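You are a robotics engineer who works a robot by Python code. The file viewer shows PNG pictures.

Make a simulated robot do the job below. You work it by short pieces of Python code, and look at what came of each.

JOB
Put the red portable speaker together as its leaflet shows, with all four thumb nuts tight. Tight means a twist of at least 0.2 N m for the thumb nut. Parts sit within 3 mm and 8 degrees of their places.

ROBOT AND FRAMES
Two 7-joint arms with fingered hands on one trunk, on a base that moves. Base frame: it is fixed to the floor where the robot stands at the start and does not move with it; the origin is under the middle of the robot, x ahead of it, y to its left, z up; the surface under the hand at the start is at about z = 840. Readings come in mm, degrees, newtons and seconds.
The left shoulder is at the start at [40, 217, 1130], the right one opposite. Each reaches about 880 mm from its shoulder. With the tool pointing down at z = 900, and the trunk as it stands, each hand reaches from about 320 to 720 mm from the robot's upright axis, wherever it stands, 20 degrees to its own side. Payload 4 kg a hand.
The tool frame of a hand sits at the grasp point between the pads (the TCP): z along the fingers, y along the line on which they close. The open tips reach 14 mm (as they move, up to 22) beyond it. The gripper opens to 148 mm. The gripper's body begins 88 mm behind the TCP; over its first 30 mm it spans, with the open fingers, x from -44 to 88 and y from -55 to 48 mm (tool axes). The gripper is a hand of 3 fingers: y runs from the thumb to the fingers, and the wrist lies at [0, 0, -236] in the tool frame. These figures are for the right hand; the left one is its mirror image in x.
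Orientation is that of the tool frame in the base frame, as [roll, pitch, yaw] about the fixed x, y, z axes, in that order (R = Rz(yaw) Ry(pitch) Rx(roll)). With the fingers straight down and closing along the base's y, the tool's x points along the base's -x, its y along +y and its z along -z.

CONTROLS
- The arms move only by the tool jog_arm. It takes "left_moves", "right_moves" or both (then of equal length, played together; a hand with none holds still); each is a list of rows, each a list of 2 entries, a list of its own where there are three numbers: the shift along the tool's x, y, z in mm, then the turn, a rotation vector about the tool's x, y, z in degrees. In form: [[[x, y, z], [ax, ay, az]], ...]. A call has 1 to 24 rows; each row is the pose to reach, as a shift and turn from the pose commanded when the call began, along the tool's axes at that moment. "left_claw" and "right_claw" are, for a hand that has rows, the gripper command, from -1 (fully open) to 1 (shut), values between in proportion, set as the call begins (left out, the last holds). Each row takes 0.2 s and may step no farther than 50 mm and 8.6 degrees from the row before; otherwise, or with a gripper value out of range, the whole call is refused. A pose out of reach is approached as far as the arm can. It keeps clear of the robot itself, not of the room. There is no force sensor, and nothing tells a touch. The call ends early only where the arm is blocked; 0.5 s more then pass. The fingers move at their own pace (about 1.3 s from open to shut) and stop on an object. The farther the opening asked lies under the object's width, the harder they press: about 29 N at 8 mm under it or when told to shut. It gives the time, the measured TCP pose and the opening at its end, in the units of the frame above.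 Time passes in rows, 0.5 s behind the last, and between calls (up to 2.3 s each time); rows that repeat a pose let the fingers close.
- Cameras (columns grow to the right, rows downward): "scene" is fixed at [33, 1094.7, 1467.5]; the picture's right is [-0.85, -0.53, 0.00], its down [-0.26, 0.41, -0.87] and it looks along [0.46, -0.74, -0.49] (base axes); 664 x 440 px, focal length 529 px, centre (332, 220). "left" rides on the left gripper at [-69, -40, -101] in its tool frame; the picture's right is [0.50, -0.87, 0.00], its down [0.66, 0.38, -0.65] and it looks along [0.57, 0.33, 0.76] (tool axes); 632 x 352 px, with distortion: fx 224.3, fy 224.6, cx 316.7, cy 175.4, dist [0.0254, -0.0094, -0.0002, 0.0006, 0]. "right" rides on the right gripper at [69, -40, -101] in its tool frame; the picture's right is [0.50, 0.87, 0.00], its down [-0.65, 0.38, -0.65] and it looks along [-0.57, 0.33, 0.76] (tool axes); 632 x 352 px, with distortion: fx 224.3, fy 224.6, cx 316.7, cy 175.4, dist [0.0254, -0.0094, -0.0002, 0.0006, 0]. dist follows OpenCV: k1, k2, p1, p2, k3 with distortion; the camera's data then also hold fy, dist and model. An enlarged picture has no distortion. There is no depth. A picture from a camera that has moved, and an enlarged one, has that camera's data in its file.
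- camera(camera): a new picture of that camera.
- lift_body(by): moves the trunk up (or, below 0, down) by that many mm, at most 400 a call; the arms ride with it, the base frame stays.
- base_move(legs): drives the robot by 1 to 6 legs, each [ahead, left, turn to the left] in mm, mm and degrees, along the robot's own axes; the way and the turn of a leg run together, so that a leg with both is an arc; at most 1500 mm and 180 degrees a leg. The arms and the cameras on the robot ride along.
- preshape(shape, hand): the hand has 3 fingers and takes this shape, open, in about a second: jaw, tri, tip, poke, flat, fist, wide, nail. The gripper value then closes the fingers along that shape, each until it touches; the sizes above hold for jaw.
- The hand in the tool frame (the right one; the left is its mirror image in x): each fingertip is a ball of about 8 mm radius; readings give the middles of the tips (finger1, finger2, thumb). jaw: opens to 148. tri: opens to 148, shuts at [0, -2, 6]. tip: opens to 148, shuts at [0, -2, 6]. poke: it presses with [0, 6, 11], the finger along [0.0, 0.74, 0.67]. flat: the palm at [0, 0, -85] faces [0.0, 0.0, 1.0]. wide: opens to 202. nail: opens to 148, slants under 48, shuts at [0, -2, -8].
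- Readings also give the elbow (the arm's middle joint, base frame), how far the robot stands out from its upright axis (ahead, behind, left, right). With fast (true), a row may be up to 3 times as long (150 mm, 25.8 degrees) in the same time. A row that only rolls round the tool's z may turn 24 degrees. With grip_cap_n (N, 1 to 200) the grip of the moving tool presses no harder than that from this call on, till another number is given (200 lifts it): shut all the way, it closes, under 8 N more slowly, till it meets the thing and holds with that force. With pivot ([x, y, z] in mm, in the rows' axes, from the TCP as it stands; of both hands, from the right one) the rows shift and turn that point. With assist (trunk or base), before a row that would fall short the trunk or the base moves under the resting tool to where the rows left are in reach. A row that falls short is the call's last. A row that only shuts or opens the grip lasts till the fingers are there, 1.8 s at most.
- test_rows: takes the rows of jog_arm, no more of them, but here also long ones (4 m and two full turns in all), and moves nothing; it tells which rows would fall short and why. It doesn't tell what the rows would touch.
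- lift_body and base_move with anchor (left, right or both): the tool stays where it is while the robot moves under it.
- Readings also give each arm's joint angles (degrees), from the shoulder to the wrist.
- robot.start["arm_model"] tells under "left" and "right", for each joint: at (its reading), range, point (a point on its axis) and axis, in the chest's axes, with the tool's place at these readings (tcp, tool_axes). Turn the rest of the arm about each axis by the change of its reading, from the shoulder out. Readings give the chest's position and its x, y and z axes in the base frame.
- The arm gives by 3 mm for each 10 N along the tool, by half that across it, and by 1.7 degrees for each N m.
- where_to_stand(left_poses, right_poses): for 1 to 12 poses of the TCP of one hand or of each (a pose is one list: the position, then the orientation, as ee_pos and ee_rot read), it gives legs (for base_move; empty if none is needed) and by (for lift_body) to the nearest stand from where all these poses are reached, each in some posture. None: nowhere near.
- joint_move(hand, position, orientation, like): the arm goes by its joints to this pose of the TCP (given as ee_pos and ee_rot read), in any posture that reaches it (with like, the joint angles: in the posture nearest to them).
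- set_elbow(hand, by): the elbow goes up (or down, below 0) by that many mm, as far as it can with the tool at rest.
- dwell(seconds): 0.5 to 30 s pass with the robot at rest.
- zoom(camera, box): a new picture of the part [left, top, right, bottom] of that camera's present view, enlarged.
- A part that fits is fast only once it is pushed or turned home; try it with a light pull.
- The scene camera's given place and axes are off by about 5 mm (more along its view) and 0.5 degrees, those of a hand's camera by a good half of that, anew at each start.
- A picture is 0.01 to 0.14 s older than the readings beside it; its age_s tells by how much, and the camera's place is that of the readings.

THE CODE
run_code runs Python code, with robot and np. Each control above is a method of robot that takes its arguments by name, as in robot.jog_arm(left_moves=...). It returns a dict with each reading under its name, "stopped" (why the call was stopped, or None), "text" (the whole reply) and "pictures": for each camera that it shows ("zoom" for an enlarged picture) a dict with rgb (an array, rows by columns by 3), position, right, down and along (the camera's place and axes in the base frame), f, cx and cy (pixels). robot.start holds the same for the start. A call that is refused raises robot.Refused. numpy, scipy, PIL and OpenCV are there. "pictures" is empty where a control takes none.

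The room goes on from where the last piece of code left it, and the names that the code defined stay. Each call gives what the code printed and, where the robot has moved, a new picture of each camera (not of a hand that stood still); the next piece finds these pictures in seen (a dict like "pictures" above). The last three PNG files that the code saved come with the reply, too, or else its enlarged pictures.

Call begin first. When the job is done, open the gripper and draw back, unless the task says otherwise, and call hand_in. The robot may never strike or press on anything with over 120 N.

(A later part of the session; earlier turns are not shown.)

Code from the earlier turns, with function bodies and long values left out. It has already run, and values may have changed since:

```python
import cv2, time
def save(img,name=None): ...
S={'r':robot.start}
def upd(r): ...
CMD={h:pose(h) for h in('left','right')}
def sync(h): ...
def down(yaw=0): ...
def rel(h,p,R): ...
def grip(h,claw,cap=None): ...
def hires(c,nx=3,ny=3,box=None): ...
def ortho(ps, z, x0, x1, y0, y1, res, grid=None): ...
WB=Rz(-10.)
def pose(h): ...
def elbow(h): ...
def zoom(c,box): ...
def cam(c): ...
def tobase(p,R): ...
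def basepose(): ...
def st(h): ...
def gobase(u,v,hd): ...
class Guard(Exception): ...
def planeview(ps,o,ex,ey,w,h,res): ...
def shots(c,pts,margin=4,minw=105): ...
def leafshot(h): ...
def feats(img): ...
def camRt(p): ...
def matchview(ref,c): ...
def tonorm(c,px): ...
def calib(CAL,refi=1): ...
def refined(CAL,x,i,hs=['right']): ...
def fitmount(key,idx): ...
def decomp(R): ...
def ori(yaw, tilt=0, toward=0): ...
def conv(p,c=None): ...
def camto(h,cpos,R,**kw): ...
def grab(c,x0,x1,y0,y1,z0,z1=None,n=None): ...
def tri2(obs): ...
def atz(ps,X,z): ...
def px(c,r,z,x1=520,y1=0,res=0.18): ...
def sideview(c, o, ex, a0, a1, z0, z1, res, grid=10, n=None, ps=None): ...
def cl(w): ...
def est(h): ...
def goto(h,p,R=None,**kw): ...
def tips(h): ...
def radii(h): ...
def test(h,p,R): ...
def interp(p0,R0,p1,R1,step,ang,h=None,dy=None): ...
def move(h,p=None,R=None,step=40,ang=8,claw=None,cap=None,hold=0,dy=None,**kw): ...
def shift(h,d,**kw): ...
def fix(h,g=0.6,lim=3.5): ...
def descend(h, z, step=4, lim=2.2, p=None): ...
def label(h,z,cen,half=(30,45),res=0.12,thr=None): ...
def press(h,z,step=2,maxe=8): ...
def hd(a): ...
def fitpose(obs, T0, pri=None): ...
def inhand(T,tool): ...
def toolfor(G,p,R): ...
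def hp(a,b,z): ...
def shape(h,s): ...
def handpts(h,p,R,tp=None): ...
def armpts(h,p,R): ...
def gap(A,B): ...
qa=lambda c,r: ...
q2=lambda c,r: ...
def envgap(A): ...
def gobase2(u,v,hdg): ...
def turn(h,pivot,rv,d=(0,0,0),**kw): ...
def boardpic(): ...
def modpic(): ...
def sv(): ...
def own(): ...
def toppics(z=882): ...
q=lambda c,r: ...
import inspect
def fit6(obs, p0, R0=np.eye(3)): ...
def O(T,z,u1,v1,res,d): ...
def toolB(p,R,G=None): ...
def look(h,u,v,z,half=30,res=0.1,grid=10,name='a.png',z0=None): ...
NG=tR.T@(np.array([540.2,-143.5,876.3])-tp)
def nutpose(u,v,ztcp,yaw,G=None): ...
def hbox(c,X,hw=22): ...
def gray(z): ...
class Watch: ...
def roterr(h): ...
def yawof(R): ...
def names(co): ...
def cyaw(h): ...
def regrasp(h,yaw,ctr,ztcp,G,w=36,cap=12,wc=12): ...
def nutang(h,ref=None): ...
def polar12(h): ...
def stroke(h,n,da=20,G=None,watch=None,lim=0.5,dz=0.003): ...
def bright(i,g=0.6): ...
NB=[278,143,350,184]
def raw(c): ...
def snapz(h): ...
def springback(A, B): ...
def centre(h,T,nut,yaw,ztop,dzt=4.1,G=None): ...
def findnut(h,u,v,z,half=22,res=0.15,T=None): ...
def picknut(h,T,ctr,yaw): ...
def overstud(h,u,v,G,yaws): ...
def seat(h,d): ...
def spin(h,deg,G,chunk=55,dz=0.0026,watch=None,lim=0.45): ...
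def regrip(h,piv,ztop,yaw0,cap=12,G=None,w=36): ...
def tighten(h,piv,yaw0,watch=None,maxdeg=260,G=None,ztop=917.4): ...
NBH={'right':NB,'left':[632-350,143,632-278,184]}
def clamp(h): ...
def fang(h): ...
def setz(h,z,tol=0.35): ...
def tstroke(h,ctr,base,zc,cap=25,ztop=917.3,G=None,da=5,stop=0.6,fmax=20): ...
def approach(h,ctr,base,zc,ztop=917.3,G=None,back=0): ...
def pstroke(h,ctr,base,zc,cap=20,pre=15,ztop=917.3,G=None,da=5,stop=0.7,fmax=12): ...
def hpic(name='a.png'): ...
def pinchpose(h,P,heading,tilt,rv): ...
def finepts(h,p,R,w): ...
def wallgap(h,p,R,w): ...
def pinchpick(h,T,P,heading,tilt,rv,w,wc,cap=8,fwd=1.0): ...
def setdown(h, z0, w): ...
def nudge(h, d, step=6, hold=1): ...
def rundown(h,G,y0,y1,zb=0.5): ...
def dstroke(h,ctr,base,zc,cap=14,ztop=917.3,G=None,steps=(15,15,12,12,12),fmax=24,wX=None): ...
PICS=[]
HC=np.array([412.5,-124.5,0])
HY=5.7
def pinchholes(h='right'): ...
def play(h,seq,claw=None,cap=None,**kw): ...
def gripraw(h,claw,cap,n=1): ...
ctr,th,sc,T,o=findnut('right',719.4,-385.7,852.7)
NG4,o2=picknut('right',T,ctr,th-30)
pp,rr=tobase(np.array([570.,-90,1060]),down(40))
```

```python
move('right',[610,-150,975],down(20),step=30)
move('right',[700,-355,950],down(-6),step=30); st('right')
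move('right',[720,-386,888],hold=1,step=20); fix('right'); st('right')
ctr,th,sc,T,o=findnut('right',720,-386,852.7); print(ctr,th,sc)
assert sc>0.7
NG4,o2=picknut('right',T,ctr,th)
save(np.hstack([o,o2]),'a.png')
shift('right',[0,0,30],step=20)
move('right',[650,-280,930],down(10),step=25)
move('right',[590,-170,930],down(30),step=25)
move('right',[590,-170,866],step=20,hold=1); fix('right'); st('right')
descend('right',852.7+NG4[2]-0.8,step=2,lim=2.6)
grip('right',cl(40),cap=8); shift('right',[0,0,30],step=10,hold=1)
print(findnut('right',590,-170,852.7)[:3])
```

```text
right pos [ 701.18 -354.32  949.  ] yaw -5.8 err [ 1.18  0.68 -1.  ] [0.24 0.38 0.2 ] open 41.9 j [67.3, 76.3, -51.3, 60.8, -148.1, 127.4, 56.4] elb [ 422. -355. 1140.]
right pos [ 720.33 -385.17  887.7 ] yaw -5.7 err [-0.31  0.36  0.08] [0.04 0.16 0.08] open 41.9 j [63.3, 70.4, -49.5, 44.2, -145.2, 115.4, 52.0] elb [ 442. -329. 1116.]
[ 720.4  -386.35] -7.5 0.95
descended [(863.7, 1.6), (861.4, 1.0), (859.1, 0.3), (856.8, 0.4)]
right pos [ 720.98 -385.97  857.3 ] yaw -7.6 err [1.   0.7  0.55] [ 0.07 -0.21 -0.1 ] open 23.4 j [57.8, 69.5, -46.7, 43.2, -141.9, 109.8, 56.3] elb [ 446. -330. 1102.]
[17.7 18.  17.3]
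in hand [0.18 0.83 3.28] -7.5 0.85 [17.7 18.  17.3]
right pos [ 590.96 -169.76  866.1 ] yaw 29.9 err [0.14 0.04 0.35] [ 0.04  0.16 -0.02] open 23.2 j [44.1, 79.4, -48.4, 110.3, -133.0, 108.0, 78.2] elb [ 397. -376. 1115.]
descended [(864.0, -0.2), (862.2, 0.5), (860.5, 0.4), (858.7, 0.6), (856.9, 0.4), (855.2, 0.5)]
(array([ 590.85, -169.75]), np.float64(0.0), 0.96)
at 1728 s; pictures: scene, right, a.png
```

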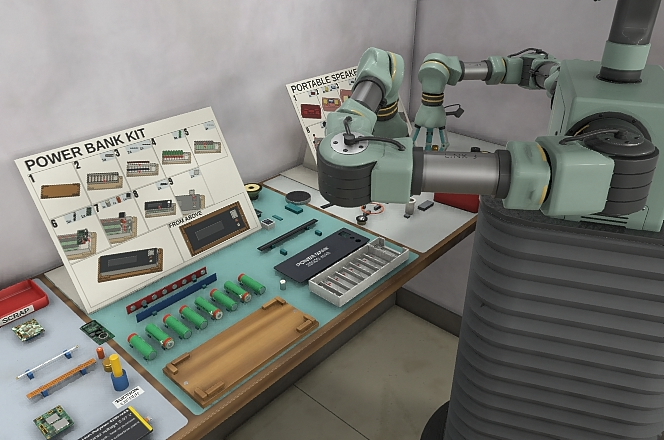

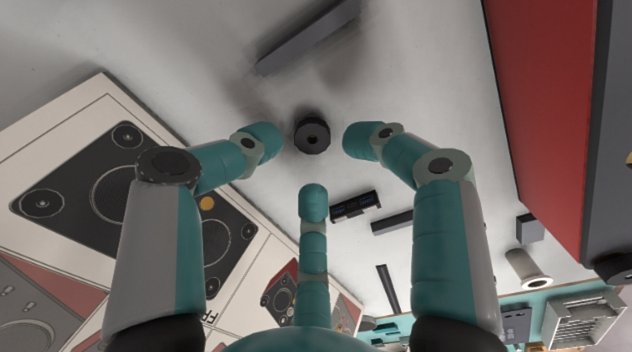

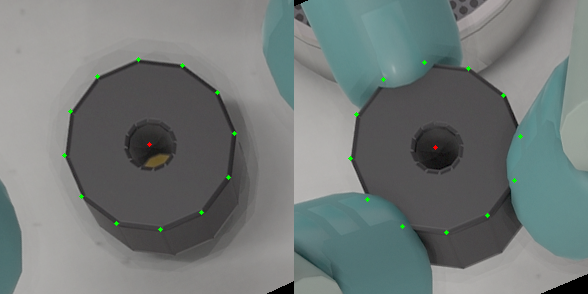

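```python
move('right',[590,-150,985],step=30)
move('right',[585,-60,1000],down(70),step=30)
move('left',[420,320,1040],ori(145,15,-65))
gobase2(36,190,0)
print(basepose()); st('right'); st('left')
T=pinchholes()
```

```text
base [ 39.4 189.3  -0.4]
left pos [ 466.08  237.24 1038.8 ] yaw 119.3 err [ 0.13  0.15 -0.71] [ 0.03 -0.02 -0.03] open 147.3 j [93.3, 29.9, -73.6, 113.0, -114.5, 109.8, 79.9] elb [ 408.  562. 1192.]
right pos [ 455.62 -176.77  999.8 ] yaw 45.2 err [ 0.81 -0.39 -0.51] [0.01 0.02 0.04] open 42.0 j [78.9, 65.3, -60.5, 113.5, -141.4, 141.0, 37.6] elb [ 252. -347. 1144.]
(np.float64(39.42350318199464), np.float64(189.32204677971148), -0.40000000000000036)
right pos [ 455.62 -176.77  999.8 ] yaw 45.2 err [ 0.81 -0.39 -0.51] [0.01 0.02 0.04] open 42.0 j [78.9, 65.3, -60.5, 113.5, -141.4, 141.0, 37.6] elb [ 252. -347. 1144.]
left pos [ 466.08  237.24 1038.8 ] yaw 119.3 err [ 0.13  0.15 -0.71] [ 0.03 -0.02 -0.03] open 147.3 j [93.3, 29.9, -73.6, 113.0, -114.5, 109.8, 79.9] elb [ 408.  562. 1192.]
right pos [ 436.05 -122.24  945.  ] yaw 95.4 err [ 0.35 -0.04  0.  ] [ 0.02 -0.01 -0.13] open 85.9 j [76.0, 63.1, -68.7, 123.0, -134.5, 125.2, 9.0] elb [ 263. -338. 1133.]
[ 435.25 -122.25  945.  ]
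at 1739 s; pictures: scene, right, left, a.png
```

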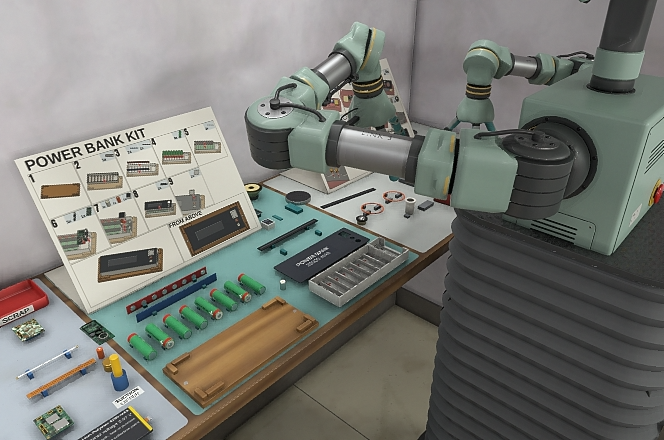

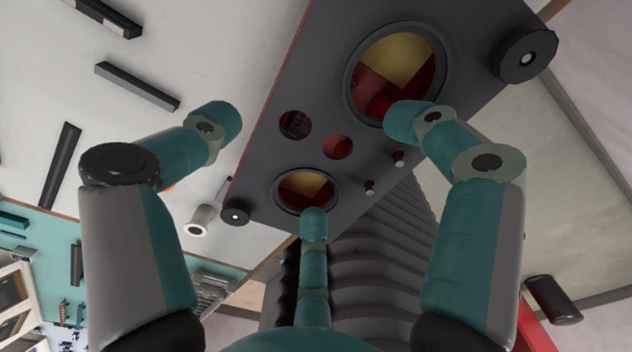

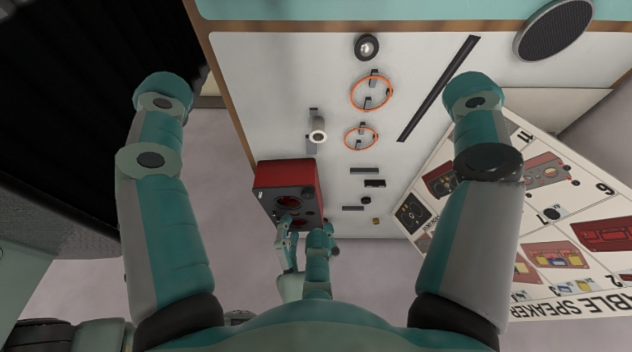

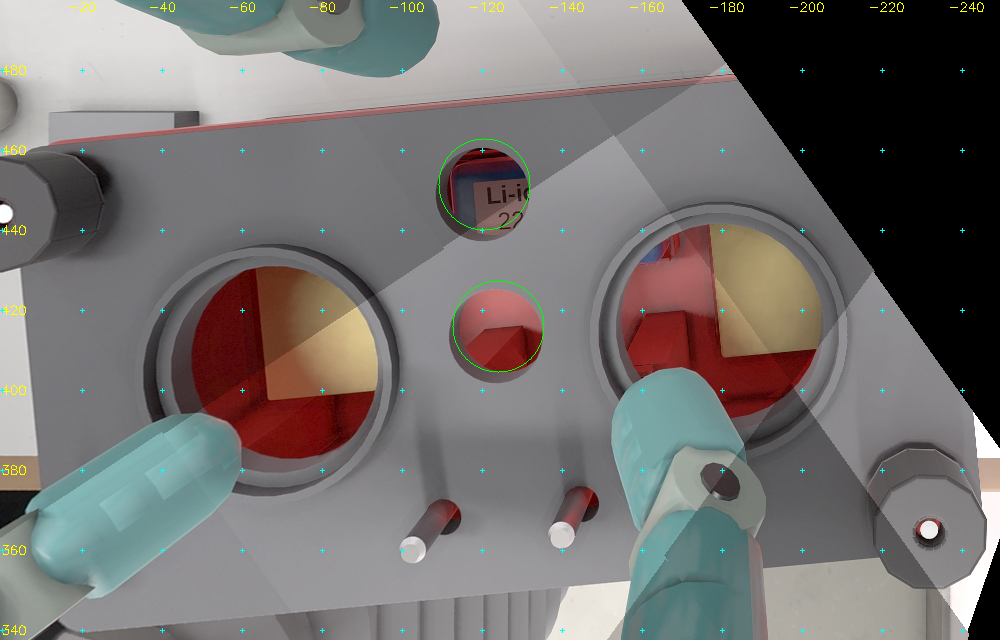

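```python
shift('right',[-1.5,0.3,-22],step=11)
descend('right',906.5,step=4,lim=3)
grip('right',cl(62),cap=7); grip('right',cl(56),cap=16); move('right',hold=1); st('right'); print(radii('right'))
turn('right',[410.5,-124,906],np.array([0,0,-5.7]),d=(22,-6,0),step=3,ang=1,hold=2)
st('right'); print(radii('right'),fang('right').round())
grip('right',cl(86),cap=12); shift('right',[0,0,45],step=12)
move('right',[425,-215,975],down(90),claw=-1,hold=1); fix('right')
hpic()
def hmeasure(guessF,guessB):
    global HC,HY
    a=findnut('right',*guessF,917.5,half=30); b=findnut('right',*guessB,917.5,half=30)
    d=b[0]-a[0]; HY=np.degrees(np.arctan2(d[1],d[0]))
    HC=np.r_[(a[0]+b[0])/2+101.1*np.array([-np.sin(np.radians(HY)),np.cos(np.radians(HY))]),0]
    print('HC',HC.round(1),'HY',round(HY,1),'dist',round(np.linalg.norm(d),1),'RF',a[:3],'rel',round(a[1]-HY,1),'RB',b[:3],'rel',round(b[1]-HY,1))
hmeasure((387,-231),(478,-231))
```

```text
descended [(919.7, 0.7), (916.4, 0.3), (913.1, -0.5), (909.8, 0.4), (906.5, 0.3)]
right pos [ 433.36 -124.24  906.  ] yaw 95.7 err [-0.85 -2.34 -0.5 ] [-0.14 -0.42  0.17] open 65.2 j [70.2, 63.4, -69.3, 123.8, -137.0, 119.7, 12.0] elb [ 260. -339. 1114.]
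[39.6 40.8 38.3]
right pos [ 457.98 -130.86  906.3 ] yaw 90.2 err [ 1.69 -0.6  -0.2 ] [ 0.12 -0.41  0.37] open 60.0 j [70.7, 62.0, -69.1, 118.4, -137.5, 119.9, 13.1] elb [ 264. -335. 1112.]
[37.1 37.7 37.8] [-0. -1. -1.]
HC [ 430.3 -127.5    0. ] HY 0.6 dist 91.9 RF (array([ 385.35, -229.05]), np.float64(-6.0), 0.91) rel -6.6 RB (array([ 477.25, -228.15]), np.float64(6.0), 0.94) rel 5.4
at 1754 s; pictures: scene, right, a.png
```

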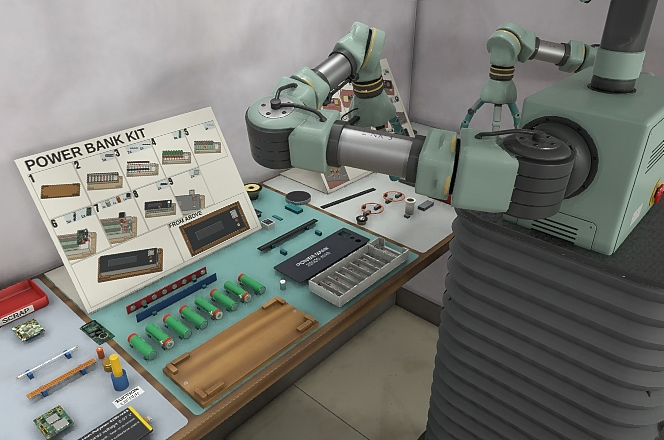

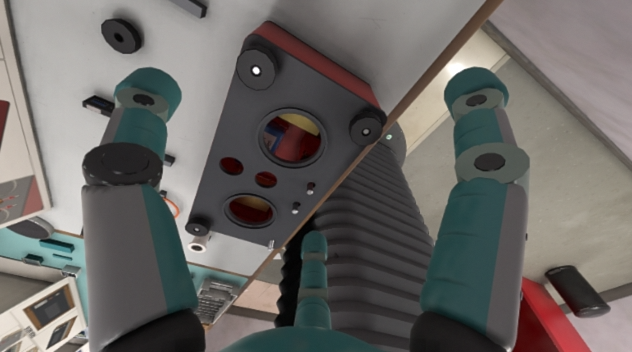

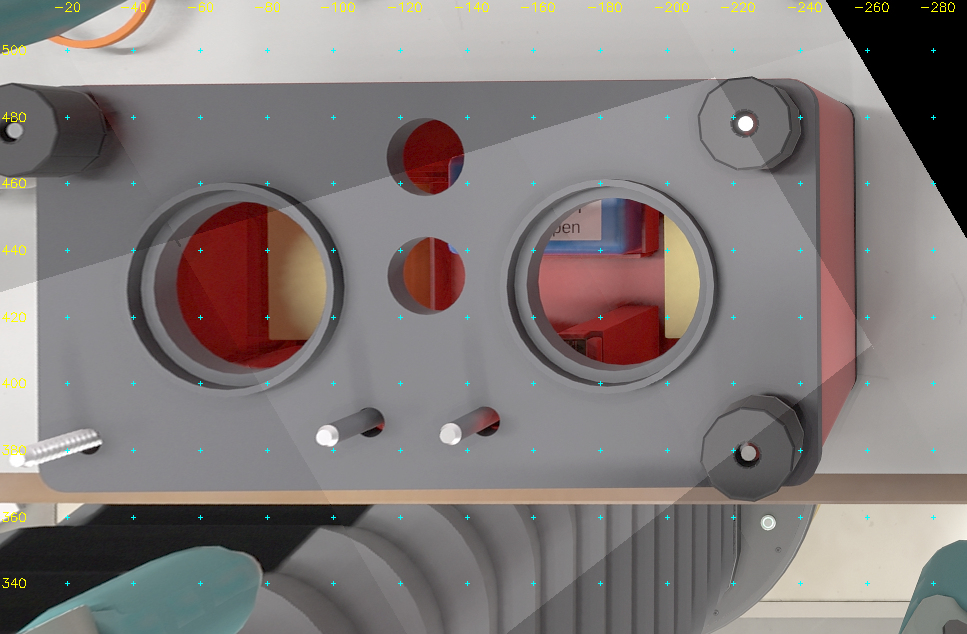

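```python
move('right',[590,-170,950],down(90),claw=cl(42),cap=10,step=30)
move('right',[590.8,-169.8,888],hold=1,step=20); fix('right')
ctr,th,sc,T,o=findnut('right',590.8,-169.8,852.7); print(ctr,th,sc)
assert sc>0.7
NG4,o2=picknut('right',T,ctr,90+th)
save(np.hstack([o,o2]),'b.png')
shift('right',[0,0,78],step=25)
s=hp(-45.5,101.1,0); print(s)
move('right',[s[0],s[1],958],down(110),step=25); st('right')
j=S['r']['right_joint angles'][6]+110; print('j7 zero at yaw',j)
Ts=overstud('right',s[0],s[1],NG4,[j-15,j+155])
```

```text
[ 591.35 -169.85] 0.0 0.97
descended [(863.0, 0.4), (860.1, 0.3), (857.1, -0.0)]
right pos [ 591.49 -170.48  857.6 ] yaw 90.1 err [ 0.18 -0.77  0.46] [-0.2 -0.1  0.1] open 23.0 j [72.6, 48.5, -73.4, 80.4, -138.3, 111.1, -6.4] elb [ 330. -284. 1096.]
[17.3 19.1 17.9]
in hand [-0.41  1.11  4.59] -1.5 0.85 [17.3 19.1 17.9]
[383.82 -26.86   0.  ]
right pos [384.02 -26.42 957.1 ] yaw 109.9 err [ 0.2   0.44 -0.9 ] [ 0.03 -0.09 -0.1 ] open 22.1 j [79.0, 50.5, -67.7, 136.7, -133.3, 131.9, 17.1] elb [ 330. -291. 1124.]
j7 zero at yaw 127.1
nut axis [384.66 -25.85 950.09]
right pos [386.95 -25.19 954.  ] yaw 111.9 err [ 1.44  1.04 -0.81] [ 0.01  0.03 -0.08] open 22.1 j [78.9, 50.6, -68.3, 136.3, -133.3, 131.1, 15.1] elb [ 329. -292. 1124.]
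nut axis [383.46 -28.96 950.46]
right pos [382.97 -28.53 954.4 ] yaw -78.0 err [ 0.54 -0.61 -0.63] [-0.08  0.01  0.01] open 22.1 j [100.3, 52.4, -95.1, 136.9, -117.6, 106.6, -141.8] elb [ 320. -298. 1200.]
at 1776 s; pictures: scene, right, b.png, a.png
```

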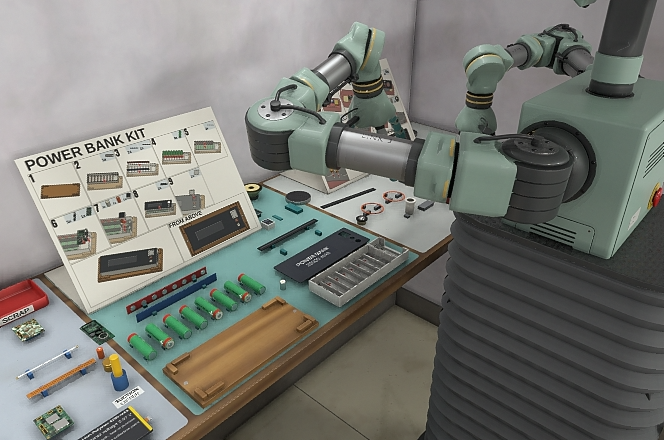

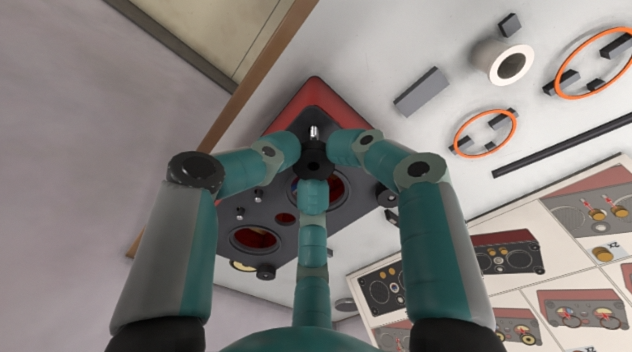

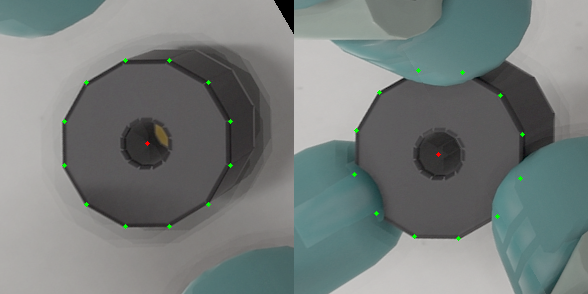

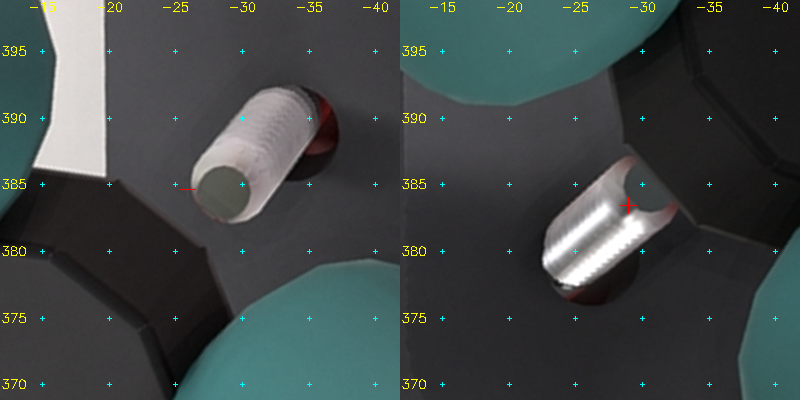

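```python
seat('right',(1.2,-0.75))
z=zoom('right',NB)
a=sideview('left',(385,-29),np.array([1,0,0.]),-30,30,895,945,0.14,grid=5)
save(bright(np.hstack([z['rgb'],cv2.resize(a,(422,z['rgb'].shape[0]))])),'a.png')
```

```text
-0.4 [(935.0, [0.4, 0.6, 0.6]), (933.0, [-0.2, -0.3, 0.5]), (931.0, [0.3, 1.9, 1.0]), (929.0, [0.7, 1.1, 1.2]), (927.0, [1.4, 0.2, -0.7]), (926.0, [1.4, -0.0, -0.0]), (925.0, [1.3, -0.6, 2.0])]
right pos [384.94 -29.3  927.  ] yaw -78.1 err [ 1.31 -0.63  1.97] [-0.08  0.01 -0.09] open 20.9 j [96.5, 52.4, -97.4, 137.0, -121.8, 103.9, -140.3] elb [ 323. -300. 1186.]
[13.8 16.4 14.7]
at 1780 s; pictures: scene, right, a.png
```

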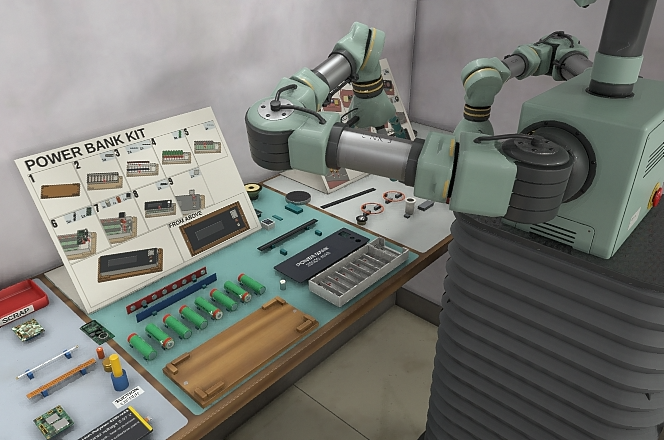

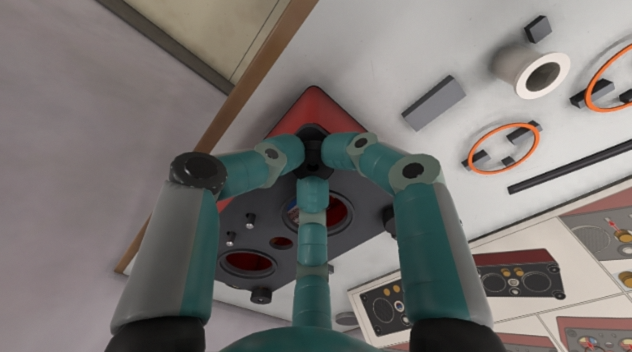

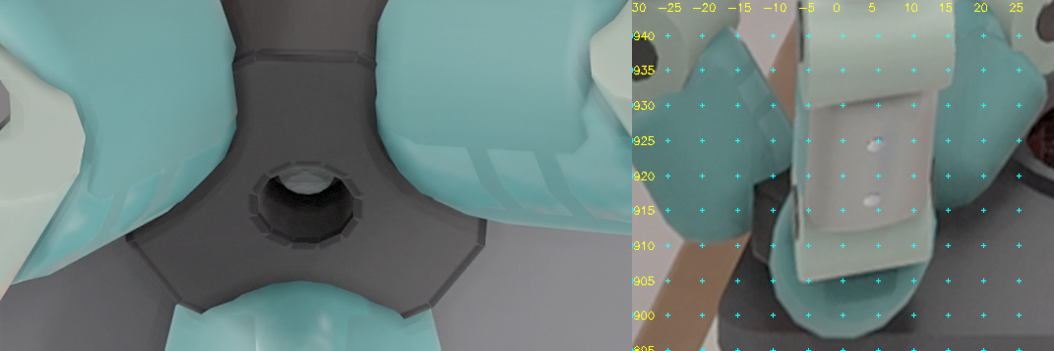

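```python
piv=CMD['right'][0]+CMD['right'][1]@NG4
yaw,o=regrip('right',piv,921.3,292,w=40); outs=[o]
shift('right',[0,0,-1.0]); print(radii('right'))
piv,tot=spin('right',yaw+35,NG,chunk=45)
for k in range(2):
    yaw,o=regrip('right',piv,921.3-tot/360*0.95,292,w=40); outs.append(o)
    n=min(yaw+35,1020-tot)
    piv,dn=spin('right',n,NG,chunk=45,dz=0.002 if k==0 else 0.001); tot+=dn
    if dn<n-1: break
print('turned',tot); st('right'); print(radii('right'))
outs.append(cv2.resize(bright(zoom('right',NB)['rgb']),(526,outs[0].shape[0])))
save(np.hstack(outs),'a.png')
```

```text
regrip [385.2 -29.5] 10.5 0.92 yaw 280.5 [18.3 17.6 17.8] [ 0.1  0.4 -0.3]
[18.3 17.6 17.8]
[(45, 0.2, 0.0, 0.0, 0.7), (90, -0.0, 0.0, 0.0, 0.9), (135, -0.1, 0.1, 0.0, 1.1), (180, 0.1, 0.2, 0.0, 1.6), (225, 0.1, 0.3, 0.0, 0.6), (270, 0.0, 0.3, 0.0, 0.8), (315, 0.0, 1.1, 0.0, 0.6), (316, 0.2, 1.1, 0.0, 0.5)]
regrip [384.6 -28.4] -3.0 0.93 yaw 297.0 [18.  19.1 16.5] [-0.7 -0.5 -0.4]
[(45, 0.0, 0.1, 0.0, 0.7), (90, -0.1, 0.4, 0.0, 0.8), (135, 0.0, 0.3, 0.0, 0.9), (180, 0.0, 0.6, 0.0, 0.5), (225, -0.2, 1.8, 0.0, 0.6), (270, 0.1, 1.8, 0.0, 1.1), (315, 0.1, 1.8, 0.0, 1.4), (332, -0.1, 1.8, 0.0, 1.1)]
regrip [384.2 -27.5] -3.0 0.94 yaw 297.0 [17.6 18.6 16.5] [ 0.7  0.9 -1.1]
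[(45, -0.1, 0.3, 0.0, 1.8), (90, 0.0, 1.7, 0.0, 1.2), (135, -0.0, 1.7, 0.0, 0.8), (180, 0.1, 1.0, 0.0, 0.3), (225, -0.0, 1.3, 0.0, 0.7), (270, 0.2, 1.3, 0.0, 0.7), (315, -0.1, 0.7, 0.0, 1.3), (332, -0.1, 0.7, 0.0, 1.7)]
turned 979.5
right pos [384.68 -27.82 923.7 ] yaw -35.1 err [1.46 0.86 0.29] [-0.25  0.17 -0.1 ] open 22.3 j [65.8, 48.8, -60.4, 136.9, -147.4, 140.2, 154.3] elb [ 319. -282. 1076.]
[17.7 18.4 17.2]
at 1847 s; pictures: scene, right, a.png
```

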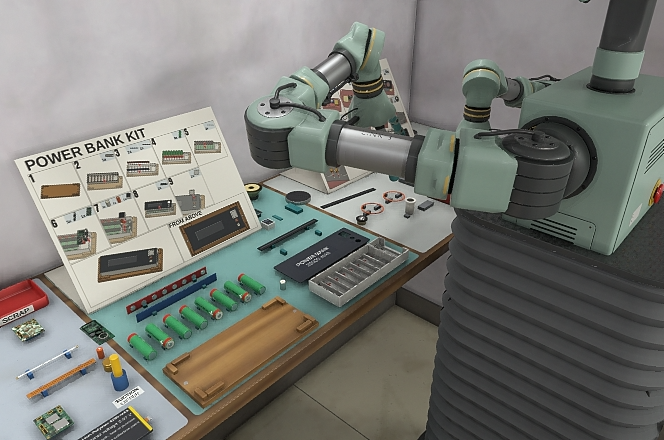

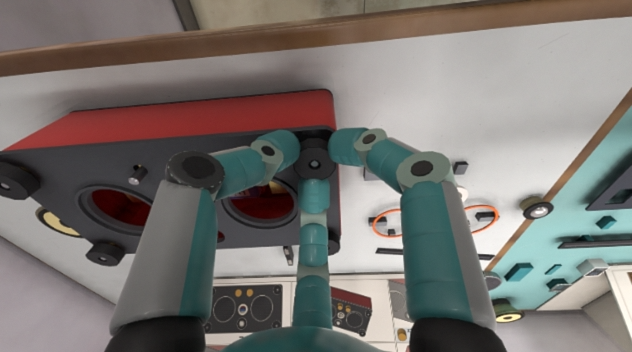

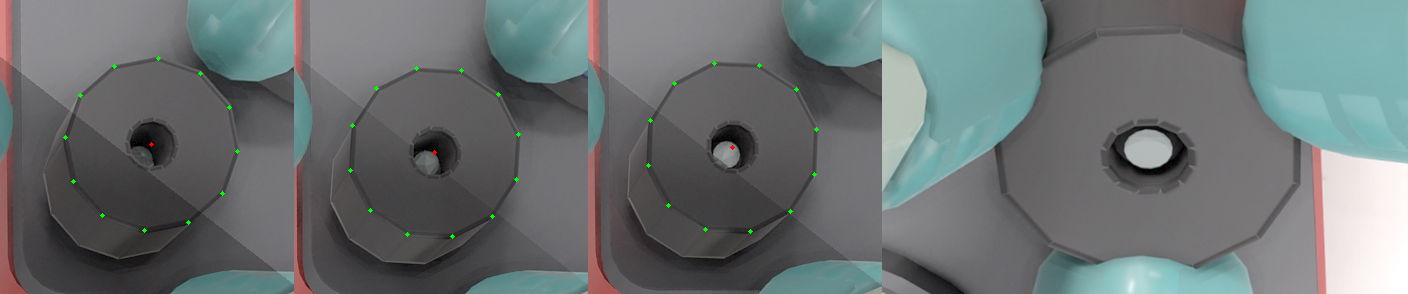

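```python
def sstroke(h,ctr,base,zc,cap=16,ztop=918.3,G=None,da=10,fmax=24,wX=None,wc=12,rmin=16.2,dzg=0.5):
    G=NG if G is None else G
    c,th,yaw=approach(h,ctr,base,zc+dzg-0.5,ztop,G); b=0.5*roterr(h)[2]-0.03
    grip(h,cl(16),cap=7); move(h,hold=2); grip(h,cl(wc),cap=cap); move(h,hold=1)
    piv=CMD[h][0]+CMD[h][1]@G; z0=est(h)[0][2]; e0=pose(h)[0]-CMD[h][0]; r0=radii(h); sg=1 if h=='right' else -1
    wt=Watch('left',wX,hw=12) if wX is not None else None
    print('grip',c.round(1),th,'yaw',yaw,'z',round(z0,1),e0.round(1),r0,fang(h).round())
    pics=[zoom(h,NBH[h])['rgb']]; y=yaw; r=r0; log=[]
    while y-da>=base-76:
        up=0.8 if r.mean()<rmin else 0
        turn(h,piv,np.array([0,0,-float(da)]),d=(0,0,up),ang=5); y-=da
        re=roterr(h)[2]-b; e=pose(h)[0]-CMD[h][0]-e0; r=radii(h); dz=est(h)[0][2]-z0; f=fang(h)*sg
        w=wt.d()[0] if wt else np.zeros(2)
        log.append('%d: tw %.1f sd %.1f dz %.1f r %.1f/%.1f f %d w %.1f'%(yaw-y,re,np.linalg.norm(e[:2]),dz,r.mean(),r.min(),f[:2].mean(),np.abs(w).max()))
        pics.append(zoom(h,NBH[h])['rgb'])
        if re>=0.9 or np.linalg.norm(e[:2])>3.5 or dz>2.5 or r.mean()<14.6 or -f[:2].mean()>fmax or np.abs(w).max()>3.5: log.append('END'); break
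    print(' | '.join(log))
    A=snapz(h); grip(h,cl(42),cap=12); move(h,hold=2); B=snapz(h)
    sb=springback(A,B); tq=round(-sb[0][5]/1.7,2)
    shift(h,[0,0,17],step=6,hold=1)
    c2,th2,sc,T,o2=findnut(h,c[0],c[1],ztop,half=25)
    print('springback',sb[0],'torque',tq,'| nut now',c2.round(1),th2,'was',th,'hand turned',round(yaw-y))
    pics=pics[-6:]
    PICS.append([bright(cv2.resize(p_,(230,128))) for p_ in pics]+[np.zeros((128,230,3),np.uint8)]*(6-len(pics)))
    save(np.vstack([np.hstack(r_) for r_ in PICS[-5:]]),'a.png')
    return c2,tq
PICS=[]
grip('right',cl(42),cap=12); shift('right',[0,0,17],step=6)
move('right',CMD['right'][0].copy(),down(135),ang=24,dy=170)
cF=piv[:2].copy()
for k in range(5):
    cF,tq=sstroke('right',cF,143.5,921.7,wX=[385,-229,912])
    if tq>=0.2: break
```

```text
grip [383.5 -27. ] -1.5 yaw 117.0 z 921.7 [ 1.  -0.5 -1.3] [17.4 17.9 18.6] [2. 1. 1.]
10: tw 0.2 sd 0.3 dz 0.0 r 17.5/17.1 f 1 w 7.3 | END
springback [ 0.19  0.1   0.68 -0.02 -0.04 -0.03] torque 0.02 | nut now [384.3 -27.7] -12.0 was -1.5 hand turned 10
grip [383.  -28.4] -12.0 yaw 139.5 z 921.7 [ 1.5  1.1 -1.7] [16.3 15.8 17.4] [-0.  1.  2.]
10: tw 0.1 sd 0.1 dz -0.3 r 16.3/15.7 f -1 w 11.1 | END
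springback [ 0.07 -0.43 -0.08 -0.05  0.13 -0.04] torque 0.02 | nut now [383.9 -27.5] 10.5 was -12.0 hand turned 10
grip [383.3 -27.5] 10.5 yaw 130.5 z 921.7 [ 0.1 -1.6 -1.3] [17.7 17.  18.1] [-0.  0.  1.]
10: tw 0.4 sd 0.4 dz -0.6 r 17.6/17.0 f 0 w 10.1 | END
springback [ 0.06  0.01  0.83 -0.02 -0.05 -0.02] torque 0.01 | nut now [384.  -27.4] 3.0 was 10.5 hand turned 10
grip [384.4 -27. ] 3.0 yaw 123.0 z 921.0 [ 1.7 -0.5  0.5] [13.9 15.1 12.4] [-0. -1.  0.]
10: tw 0.2 sd 0.2 dz 0.8 r 13.8/12.4 f 0 w 7.3 | END
springback [ 0.05  0.05  0.82 -0.03 -0.1  -0.07] torque 0.04 | nut now [384.6 -27.8] -6.0 was 3.0 hand turned 10
grip [384.1 -27.5] -6.0 yaw 114.0 z 921.5 [ 1.3 -0.3 -0.8] [14.4 14.9 16.6] [-1. -0.  2.]
10: tw 0.0 sd 0.2 dz 0.0 r 15.2/14.4 f 0 w 6.5 | END
springback [ 0.36 -0.28  1.43 -0.02  0.04 -0.04] torque 0.02 | nut now [384.5 -27.4] -15.0 was -6.0 hand turned 10
at 1912 s; pictures: scene, right, a.png
```

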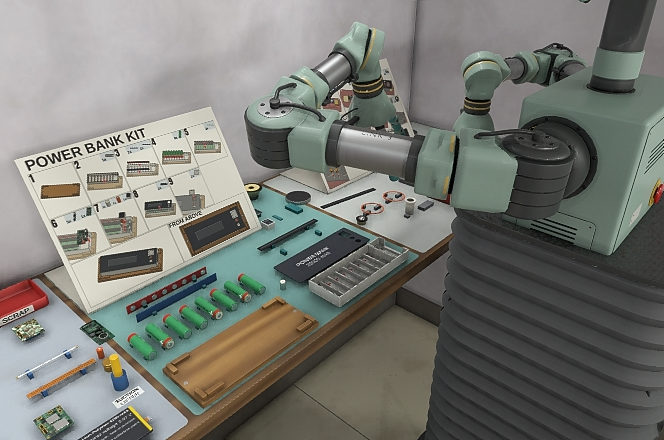

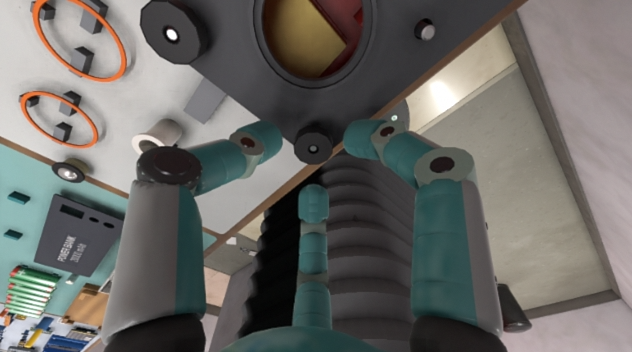

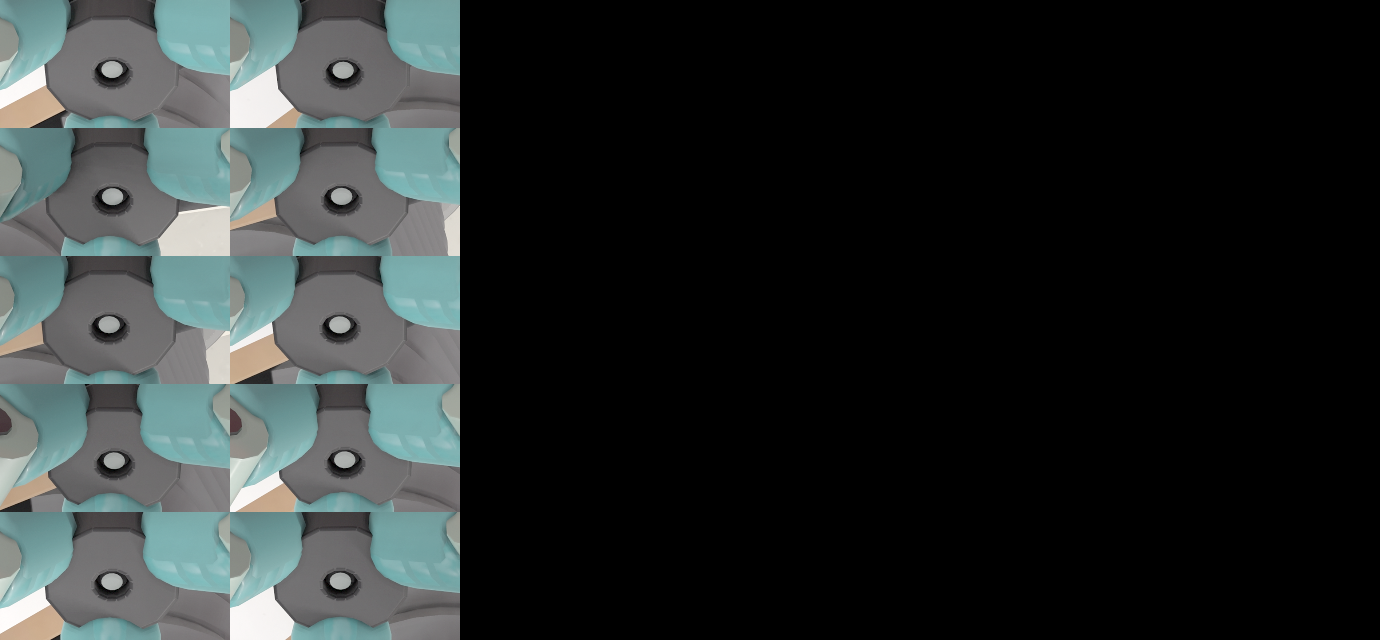

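```python
for k in range(5):
    cF,tq=sstroke('right',cF,143.5,922.3)
    if tq>=0.2: break
```

```text
grip [384.1 -27.3] -15.0 yaw 136.5 z 922.2 [-0.1 -0.2  0.6] [15.9 13.7 13.6] [ 1.  3. -3.]
10: tw -0.1 sd 0.3 dz 0.6 r 14.9/13.6 f 0 w 0.0 | 20: tw -0.1 sd 1.5 dz 1.3 r 14.7/13.6 f 1 w 0.0 | 30: tw 0.1 sd 2.1 dz 1.8 r 14.7/13.6 f 1 w 0.0 | 40: tw -0.1 sd 1.7 dz 2.5 r 14.6/13.6 f 2 w 0.0 | END
springback [-0.01  0.44  0.33 -0.14 -0.07 -0.02] torque 0.01 | nut now [385.4 -27.1] 6.0 was -15.0 hand turned 40
grip [385.7 -27.2] 6.0 yaw 126.0 z 922.7 [ 0.6 -0.9 -0.8] [17.  18.2 16.5] [0. 2. 1.]
10: tw 0.3 sd 0.4 dz 0.2 r 17.7/17.0 f 1 w 0.0 | 20: tw 0.2 sd 0.5 dz -0.5 r 17.8/16.6 f 0 w 0.0 | 30: tw -0.1 sd 1.7 dz 0.5 r 17.4/16.6 f 1 w 0.0 | 40: tw -0.0 sd 1.4 dz 1.4 r 17.8/16.6 f 1 w 0.0 | 50: tw 0.2 sd 1.6 dz 1.0 r 17.2/16.6 f 1 w 0.0
springback [ 0.21  0.14 -0.06 -0.11  0.01 -0.02] torque 0.01 | nut now [385.2 -27.2] -13.5 was 6.0 hand turned 50
grip [385.9 -26.9] -12.0 yaw 138.0 z 922.1 [ 1.2 -0.3 -0.7] [16.1 17.6 17.1] [ 2. -0. -1.]
10: tw 0.1 sd 0.2 dz -0.9 r 16.2/14.9 f -2 w 0.0 | 20: tw 0.1 sd 0.3 dz -0.2 r 15.6/14.9 f -2 w 0.0 | 30: tw 0.4 sd 0.2 dz -0.2 r 16.3/15.5 f 1 w 0.0 | 40: tw 0.5 sd 1.1 dz 1.2 r 16.3/15.5 f 1 w 0.0 | 50: tw 0.3 sd 0.4 dz 2.4 r 16.5/15.9 f -1 w 0.0 | 60: tw 0.3 sd 0.6 dz 2.5 r 15.8/14.8 f -4 w 0.0 | END
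springback [ 0.11  0.32  0.24 -0.01  0.04 -0.17] torque 0.1 | nut now [386.6 -25.6] -3.0 was -12.0 hand turned 60
grip [386.5 -25.7] -3.0 yaw 117.0 z 922.3 [0.1 0.1 0.5] [17.  17.7 16.7] [-5.  1. -1.]
10: tw 0.4 sd 1.2 dz 0.9 r 16.6/15.8 f -7 w 0.0 | 20: tw 0.4 sd 1.3 dz 0.4 r 16.5/15.8 f -6 w 0.0 | 30: tw 0.5 sd 1.3 dz -0.7 r 17.3/16.9 f -3 w 0.0 | 40: tw 0.6 sd 0.5 dz 0.6 r 17.3/16.9 f -3 w 0.0
springback [-0.28 -0.49 -0.32  0.08  0.08 -0.56] torque 0.33 | nut now [385.8 -26.2] -3.0 was -3.0 hand turned 40
at 1983 s; pictures: scene, right, a.png
```

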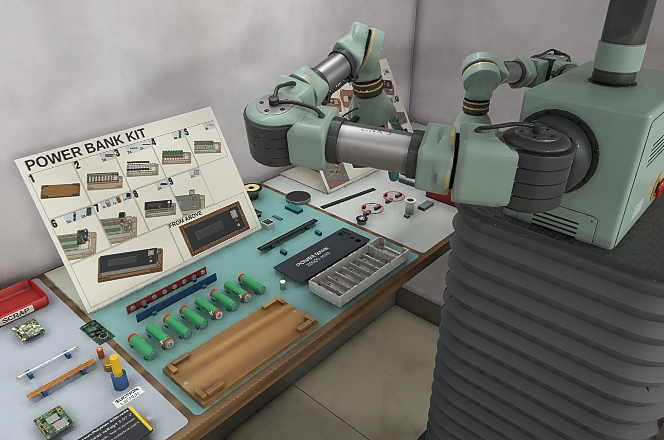

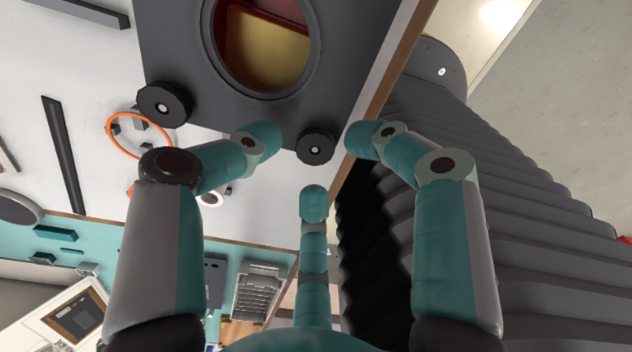

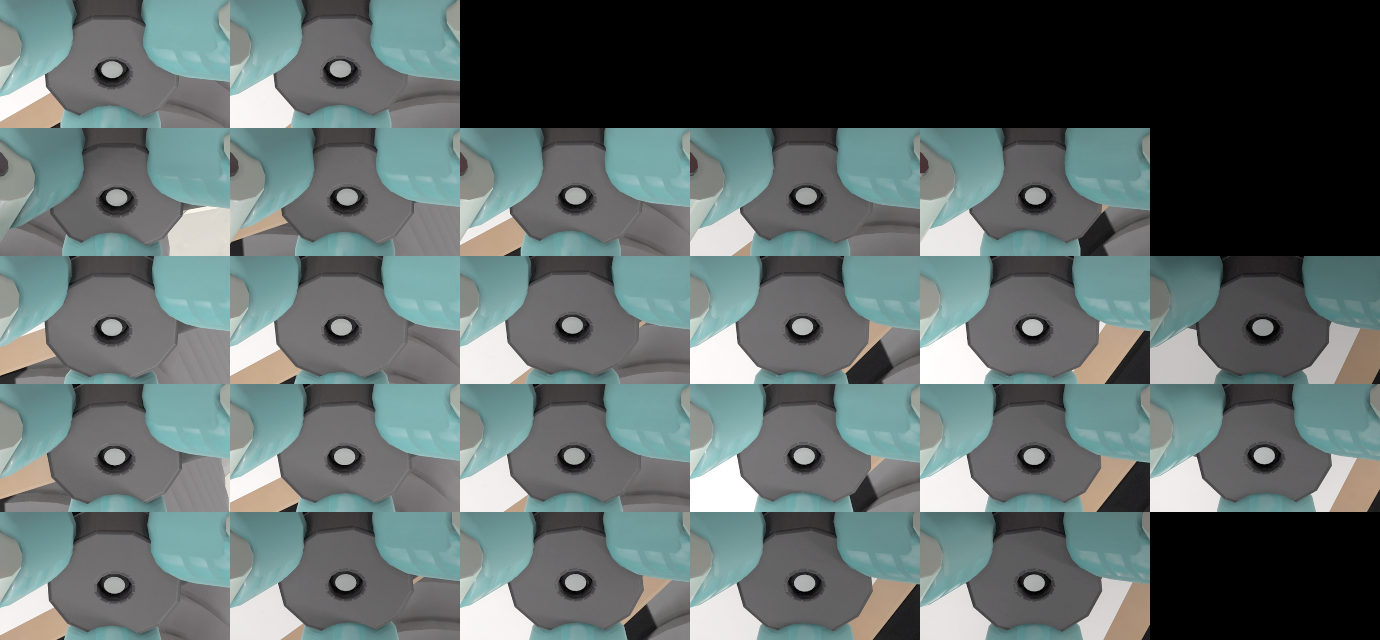

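```python
PICS=[]
shift('right',[0,0,6]); move('right',[476,-26,945],down(160),step=25)
cL=np.array([476.,-25.5])
for k in range(3):
    cL,tq=sstroke('right',cL,171,922.3)
    if tq>=0.29: break
```

```text
grip [476.4 -27.1] 12.0 yaw 162.0 z 921.1 [ 1.4 -1.2 -2.2] [17.9 18.1 16.8] [-1.  3. -1.]
10: tw 0.5 sd 0.2 dz 0.0 r 17.1/16.8 f -7 w 0.0 | 20: tw 0.4 sd 1.2 dz 0.2 r 17.8/17.6 f -11 w 0.0 | 30: tw 0.4 sd 0.7 dz -0.2 r 17.4/15.7 f -7 w 0.0 | 40: tw 0.7 sd 0.9 dz 0.9 r 17.7/16.6 f 18 w 0.0 | 50: tw 0.6 sd 1.2 dz 1.5 r 18.2/18.0 f 3 w 0.0 | 60: tw 0.8 sd 1.1 dz 1.6 r 18.0/16.8 f -2 w 0.0
springback [-0.25 -0.86 -0.32  0.03  0.1  -0.66] torque 0.39 | nut now [478.2 -27.9] -1.5 was 12.0 hand turned 60
at 2004 s; pictures: scene, right, a.png
```

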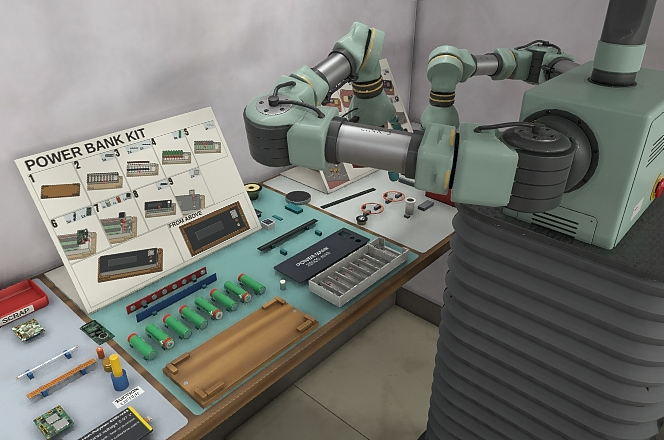

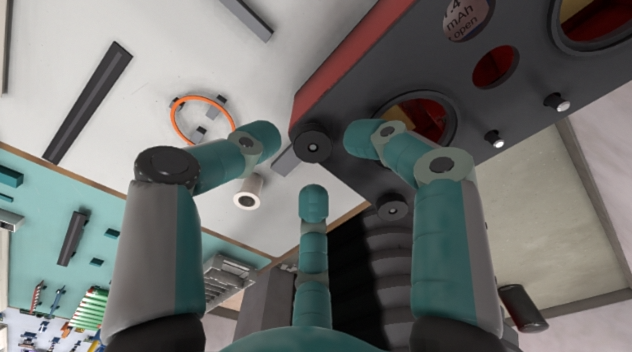

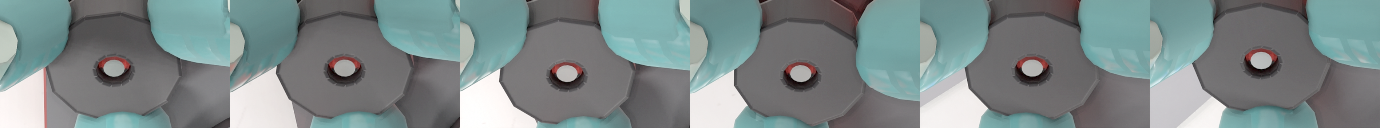

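```python
PICS=[]
shift('right',[0,0,20]); move('right',[425,-215,975],down(90),claw=-1,hold=1,step=30); fix('right')
hmeasure((385,-229),(477,-228))
cB=hp(45.7,-101.1,0)[:2]; cA=hp(-45.7,-101.1,0)[:2]
move('right',[cB[0],cB[1],950],down(190),claw=cl(42),cap=12,dy=100)
for k in range(3):
    cB,tq=sstroke('right',cB,203+HY,922.0,ztop=918)
    if tq>=0.29: break
```

```text
HC [ 429.8 -124.8    0. ] HY -1.5 dist 91.1 RF (array([ 381.55, -224.65]), np.float64(-9.0), 0.9) rel -7.5 RB (array([ 472.65, -227.1 ]), np.float64(4.5), 0.95) rel 6.0
grip [ 471.9 -228.1] 4.5 yaw 183.0 z 921.3 [0.1 0.5 0.4] [16.7 16.1 16.2] [-2.  1. -0.]
10: tw 0.3 sd 0.8 dz 0.9 r 16.8/16.2 f -5 w 0.0 | 20: tw 0.4 sd 0.1 dz 0.7 r 16.5/16.0 f -4 w 0.0 | 30: tw 0.5 sd 1.9 dz 0.1 r 15.8/14.0 f -3 w 0.0 | 40: tw -0.0 sd 3.0 dz 3.1 r 10.9/9.2 f 40 w 0.0 | END
springback [-0.45 -0.81 -0.38  0.02  0.06 -0.01] torque 0.01 | nut now [ 483.  -235.8] 13.5 was 4.5 hand turned 40
Traceback (most recent call last):
  File "code205", line 7, in <module>
    cB,tq=sstroke('right',cB,203+HY,922.0,ztop=918)
          ~~~~~~~^^^^^^^^^^^^^^^^^^^^^^^^^^^^^^^^^^
  File "code202", line 3, in sstroke
    c,th,yaw=approach(h,ctr,base,zc+dzg-0.5,ztop,G); b=0.5*roterr(h)[2]-0.03
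             ~~~~~~~~^^^^^^^^^^^^^^^^^^^^^^^^^^^^^^
  File "code165", line 7, in approach
    assert sc>0.6,(c,ctr,sc)
           ^^^^^^
AssertionError: (array([ 472.58, -227.9 ]), array([ 482.98, -235.8 ]), 0.25)
at 2028 s; pictures: scene, right, a.png
```

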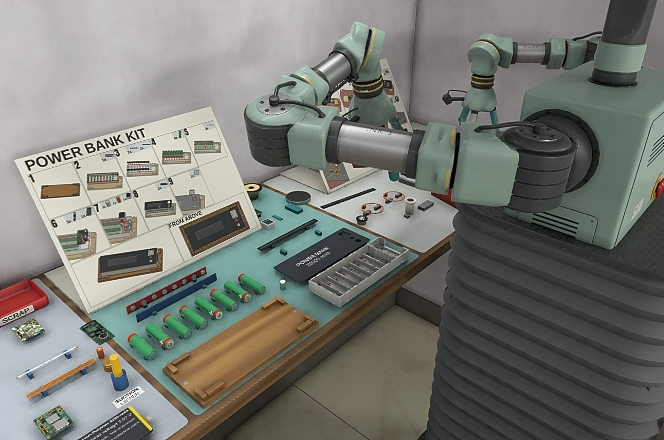

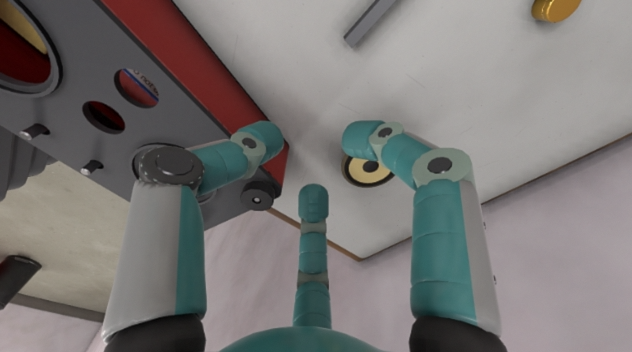

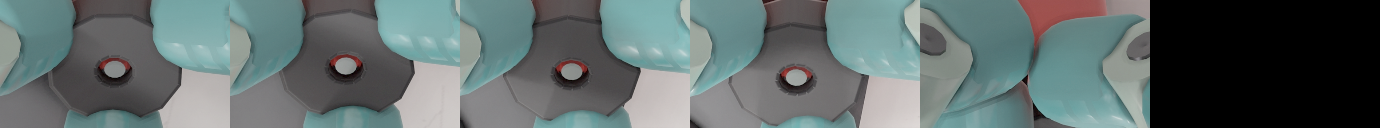

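```python
shift('right',[0,0,40],step=15)
move('right',[420,-205,985],down(90),claw=-1,hold=1,step=30,dy=90-193); fix('right')
T5=grab('right',310,520,-270,20,895,920)
save(bright(ortho(T5,904.4,295,515,-280,40,0.33,grid=20)),'a.png'); print(T5[0]['position'])
```

```text
[ 459.5  -277.05 1086.64]
at 2033 s; pictures: scene, right, a.png
```

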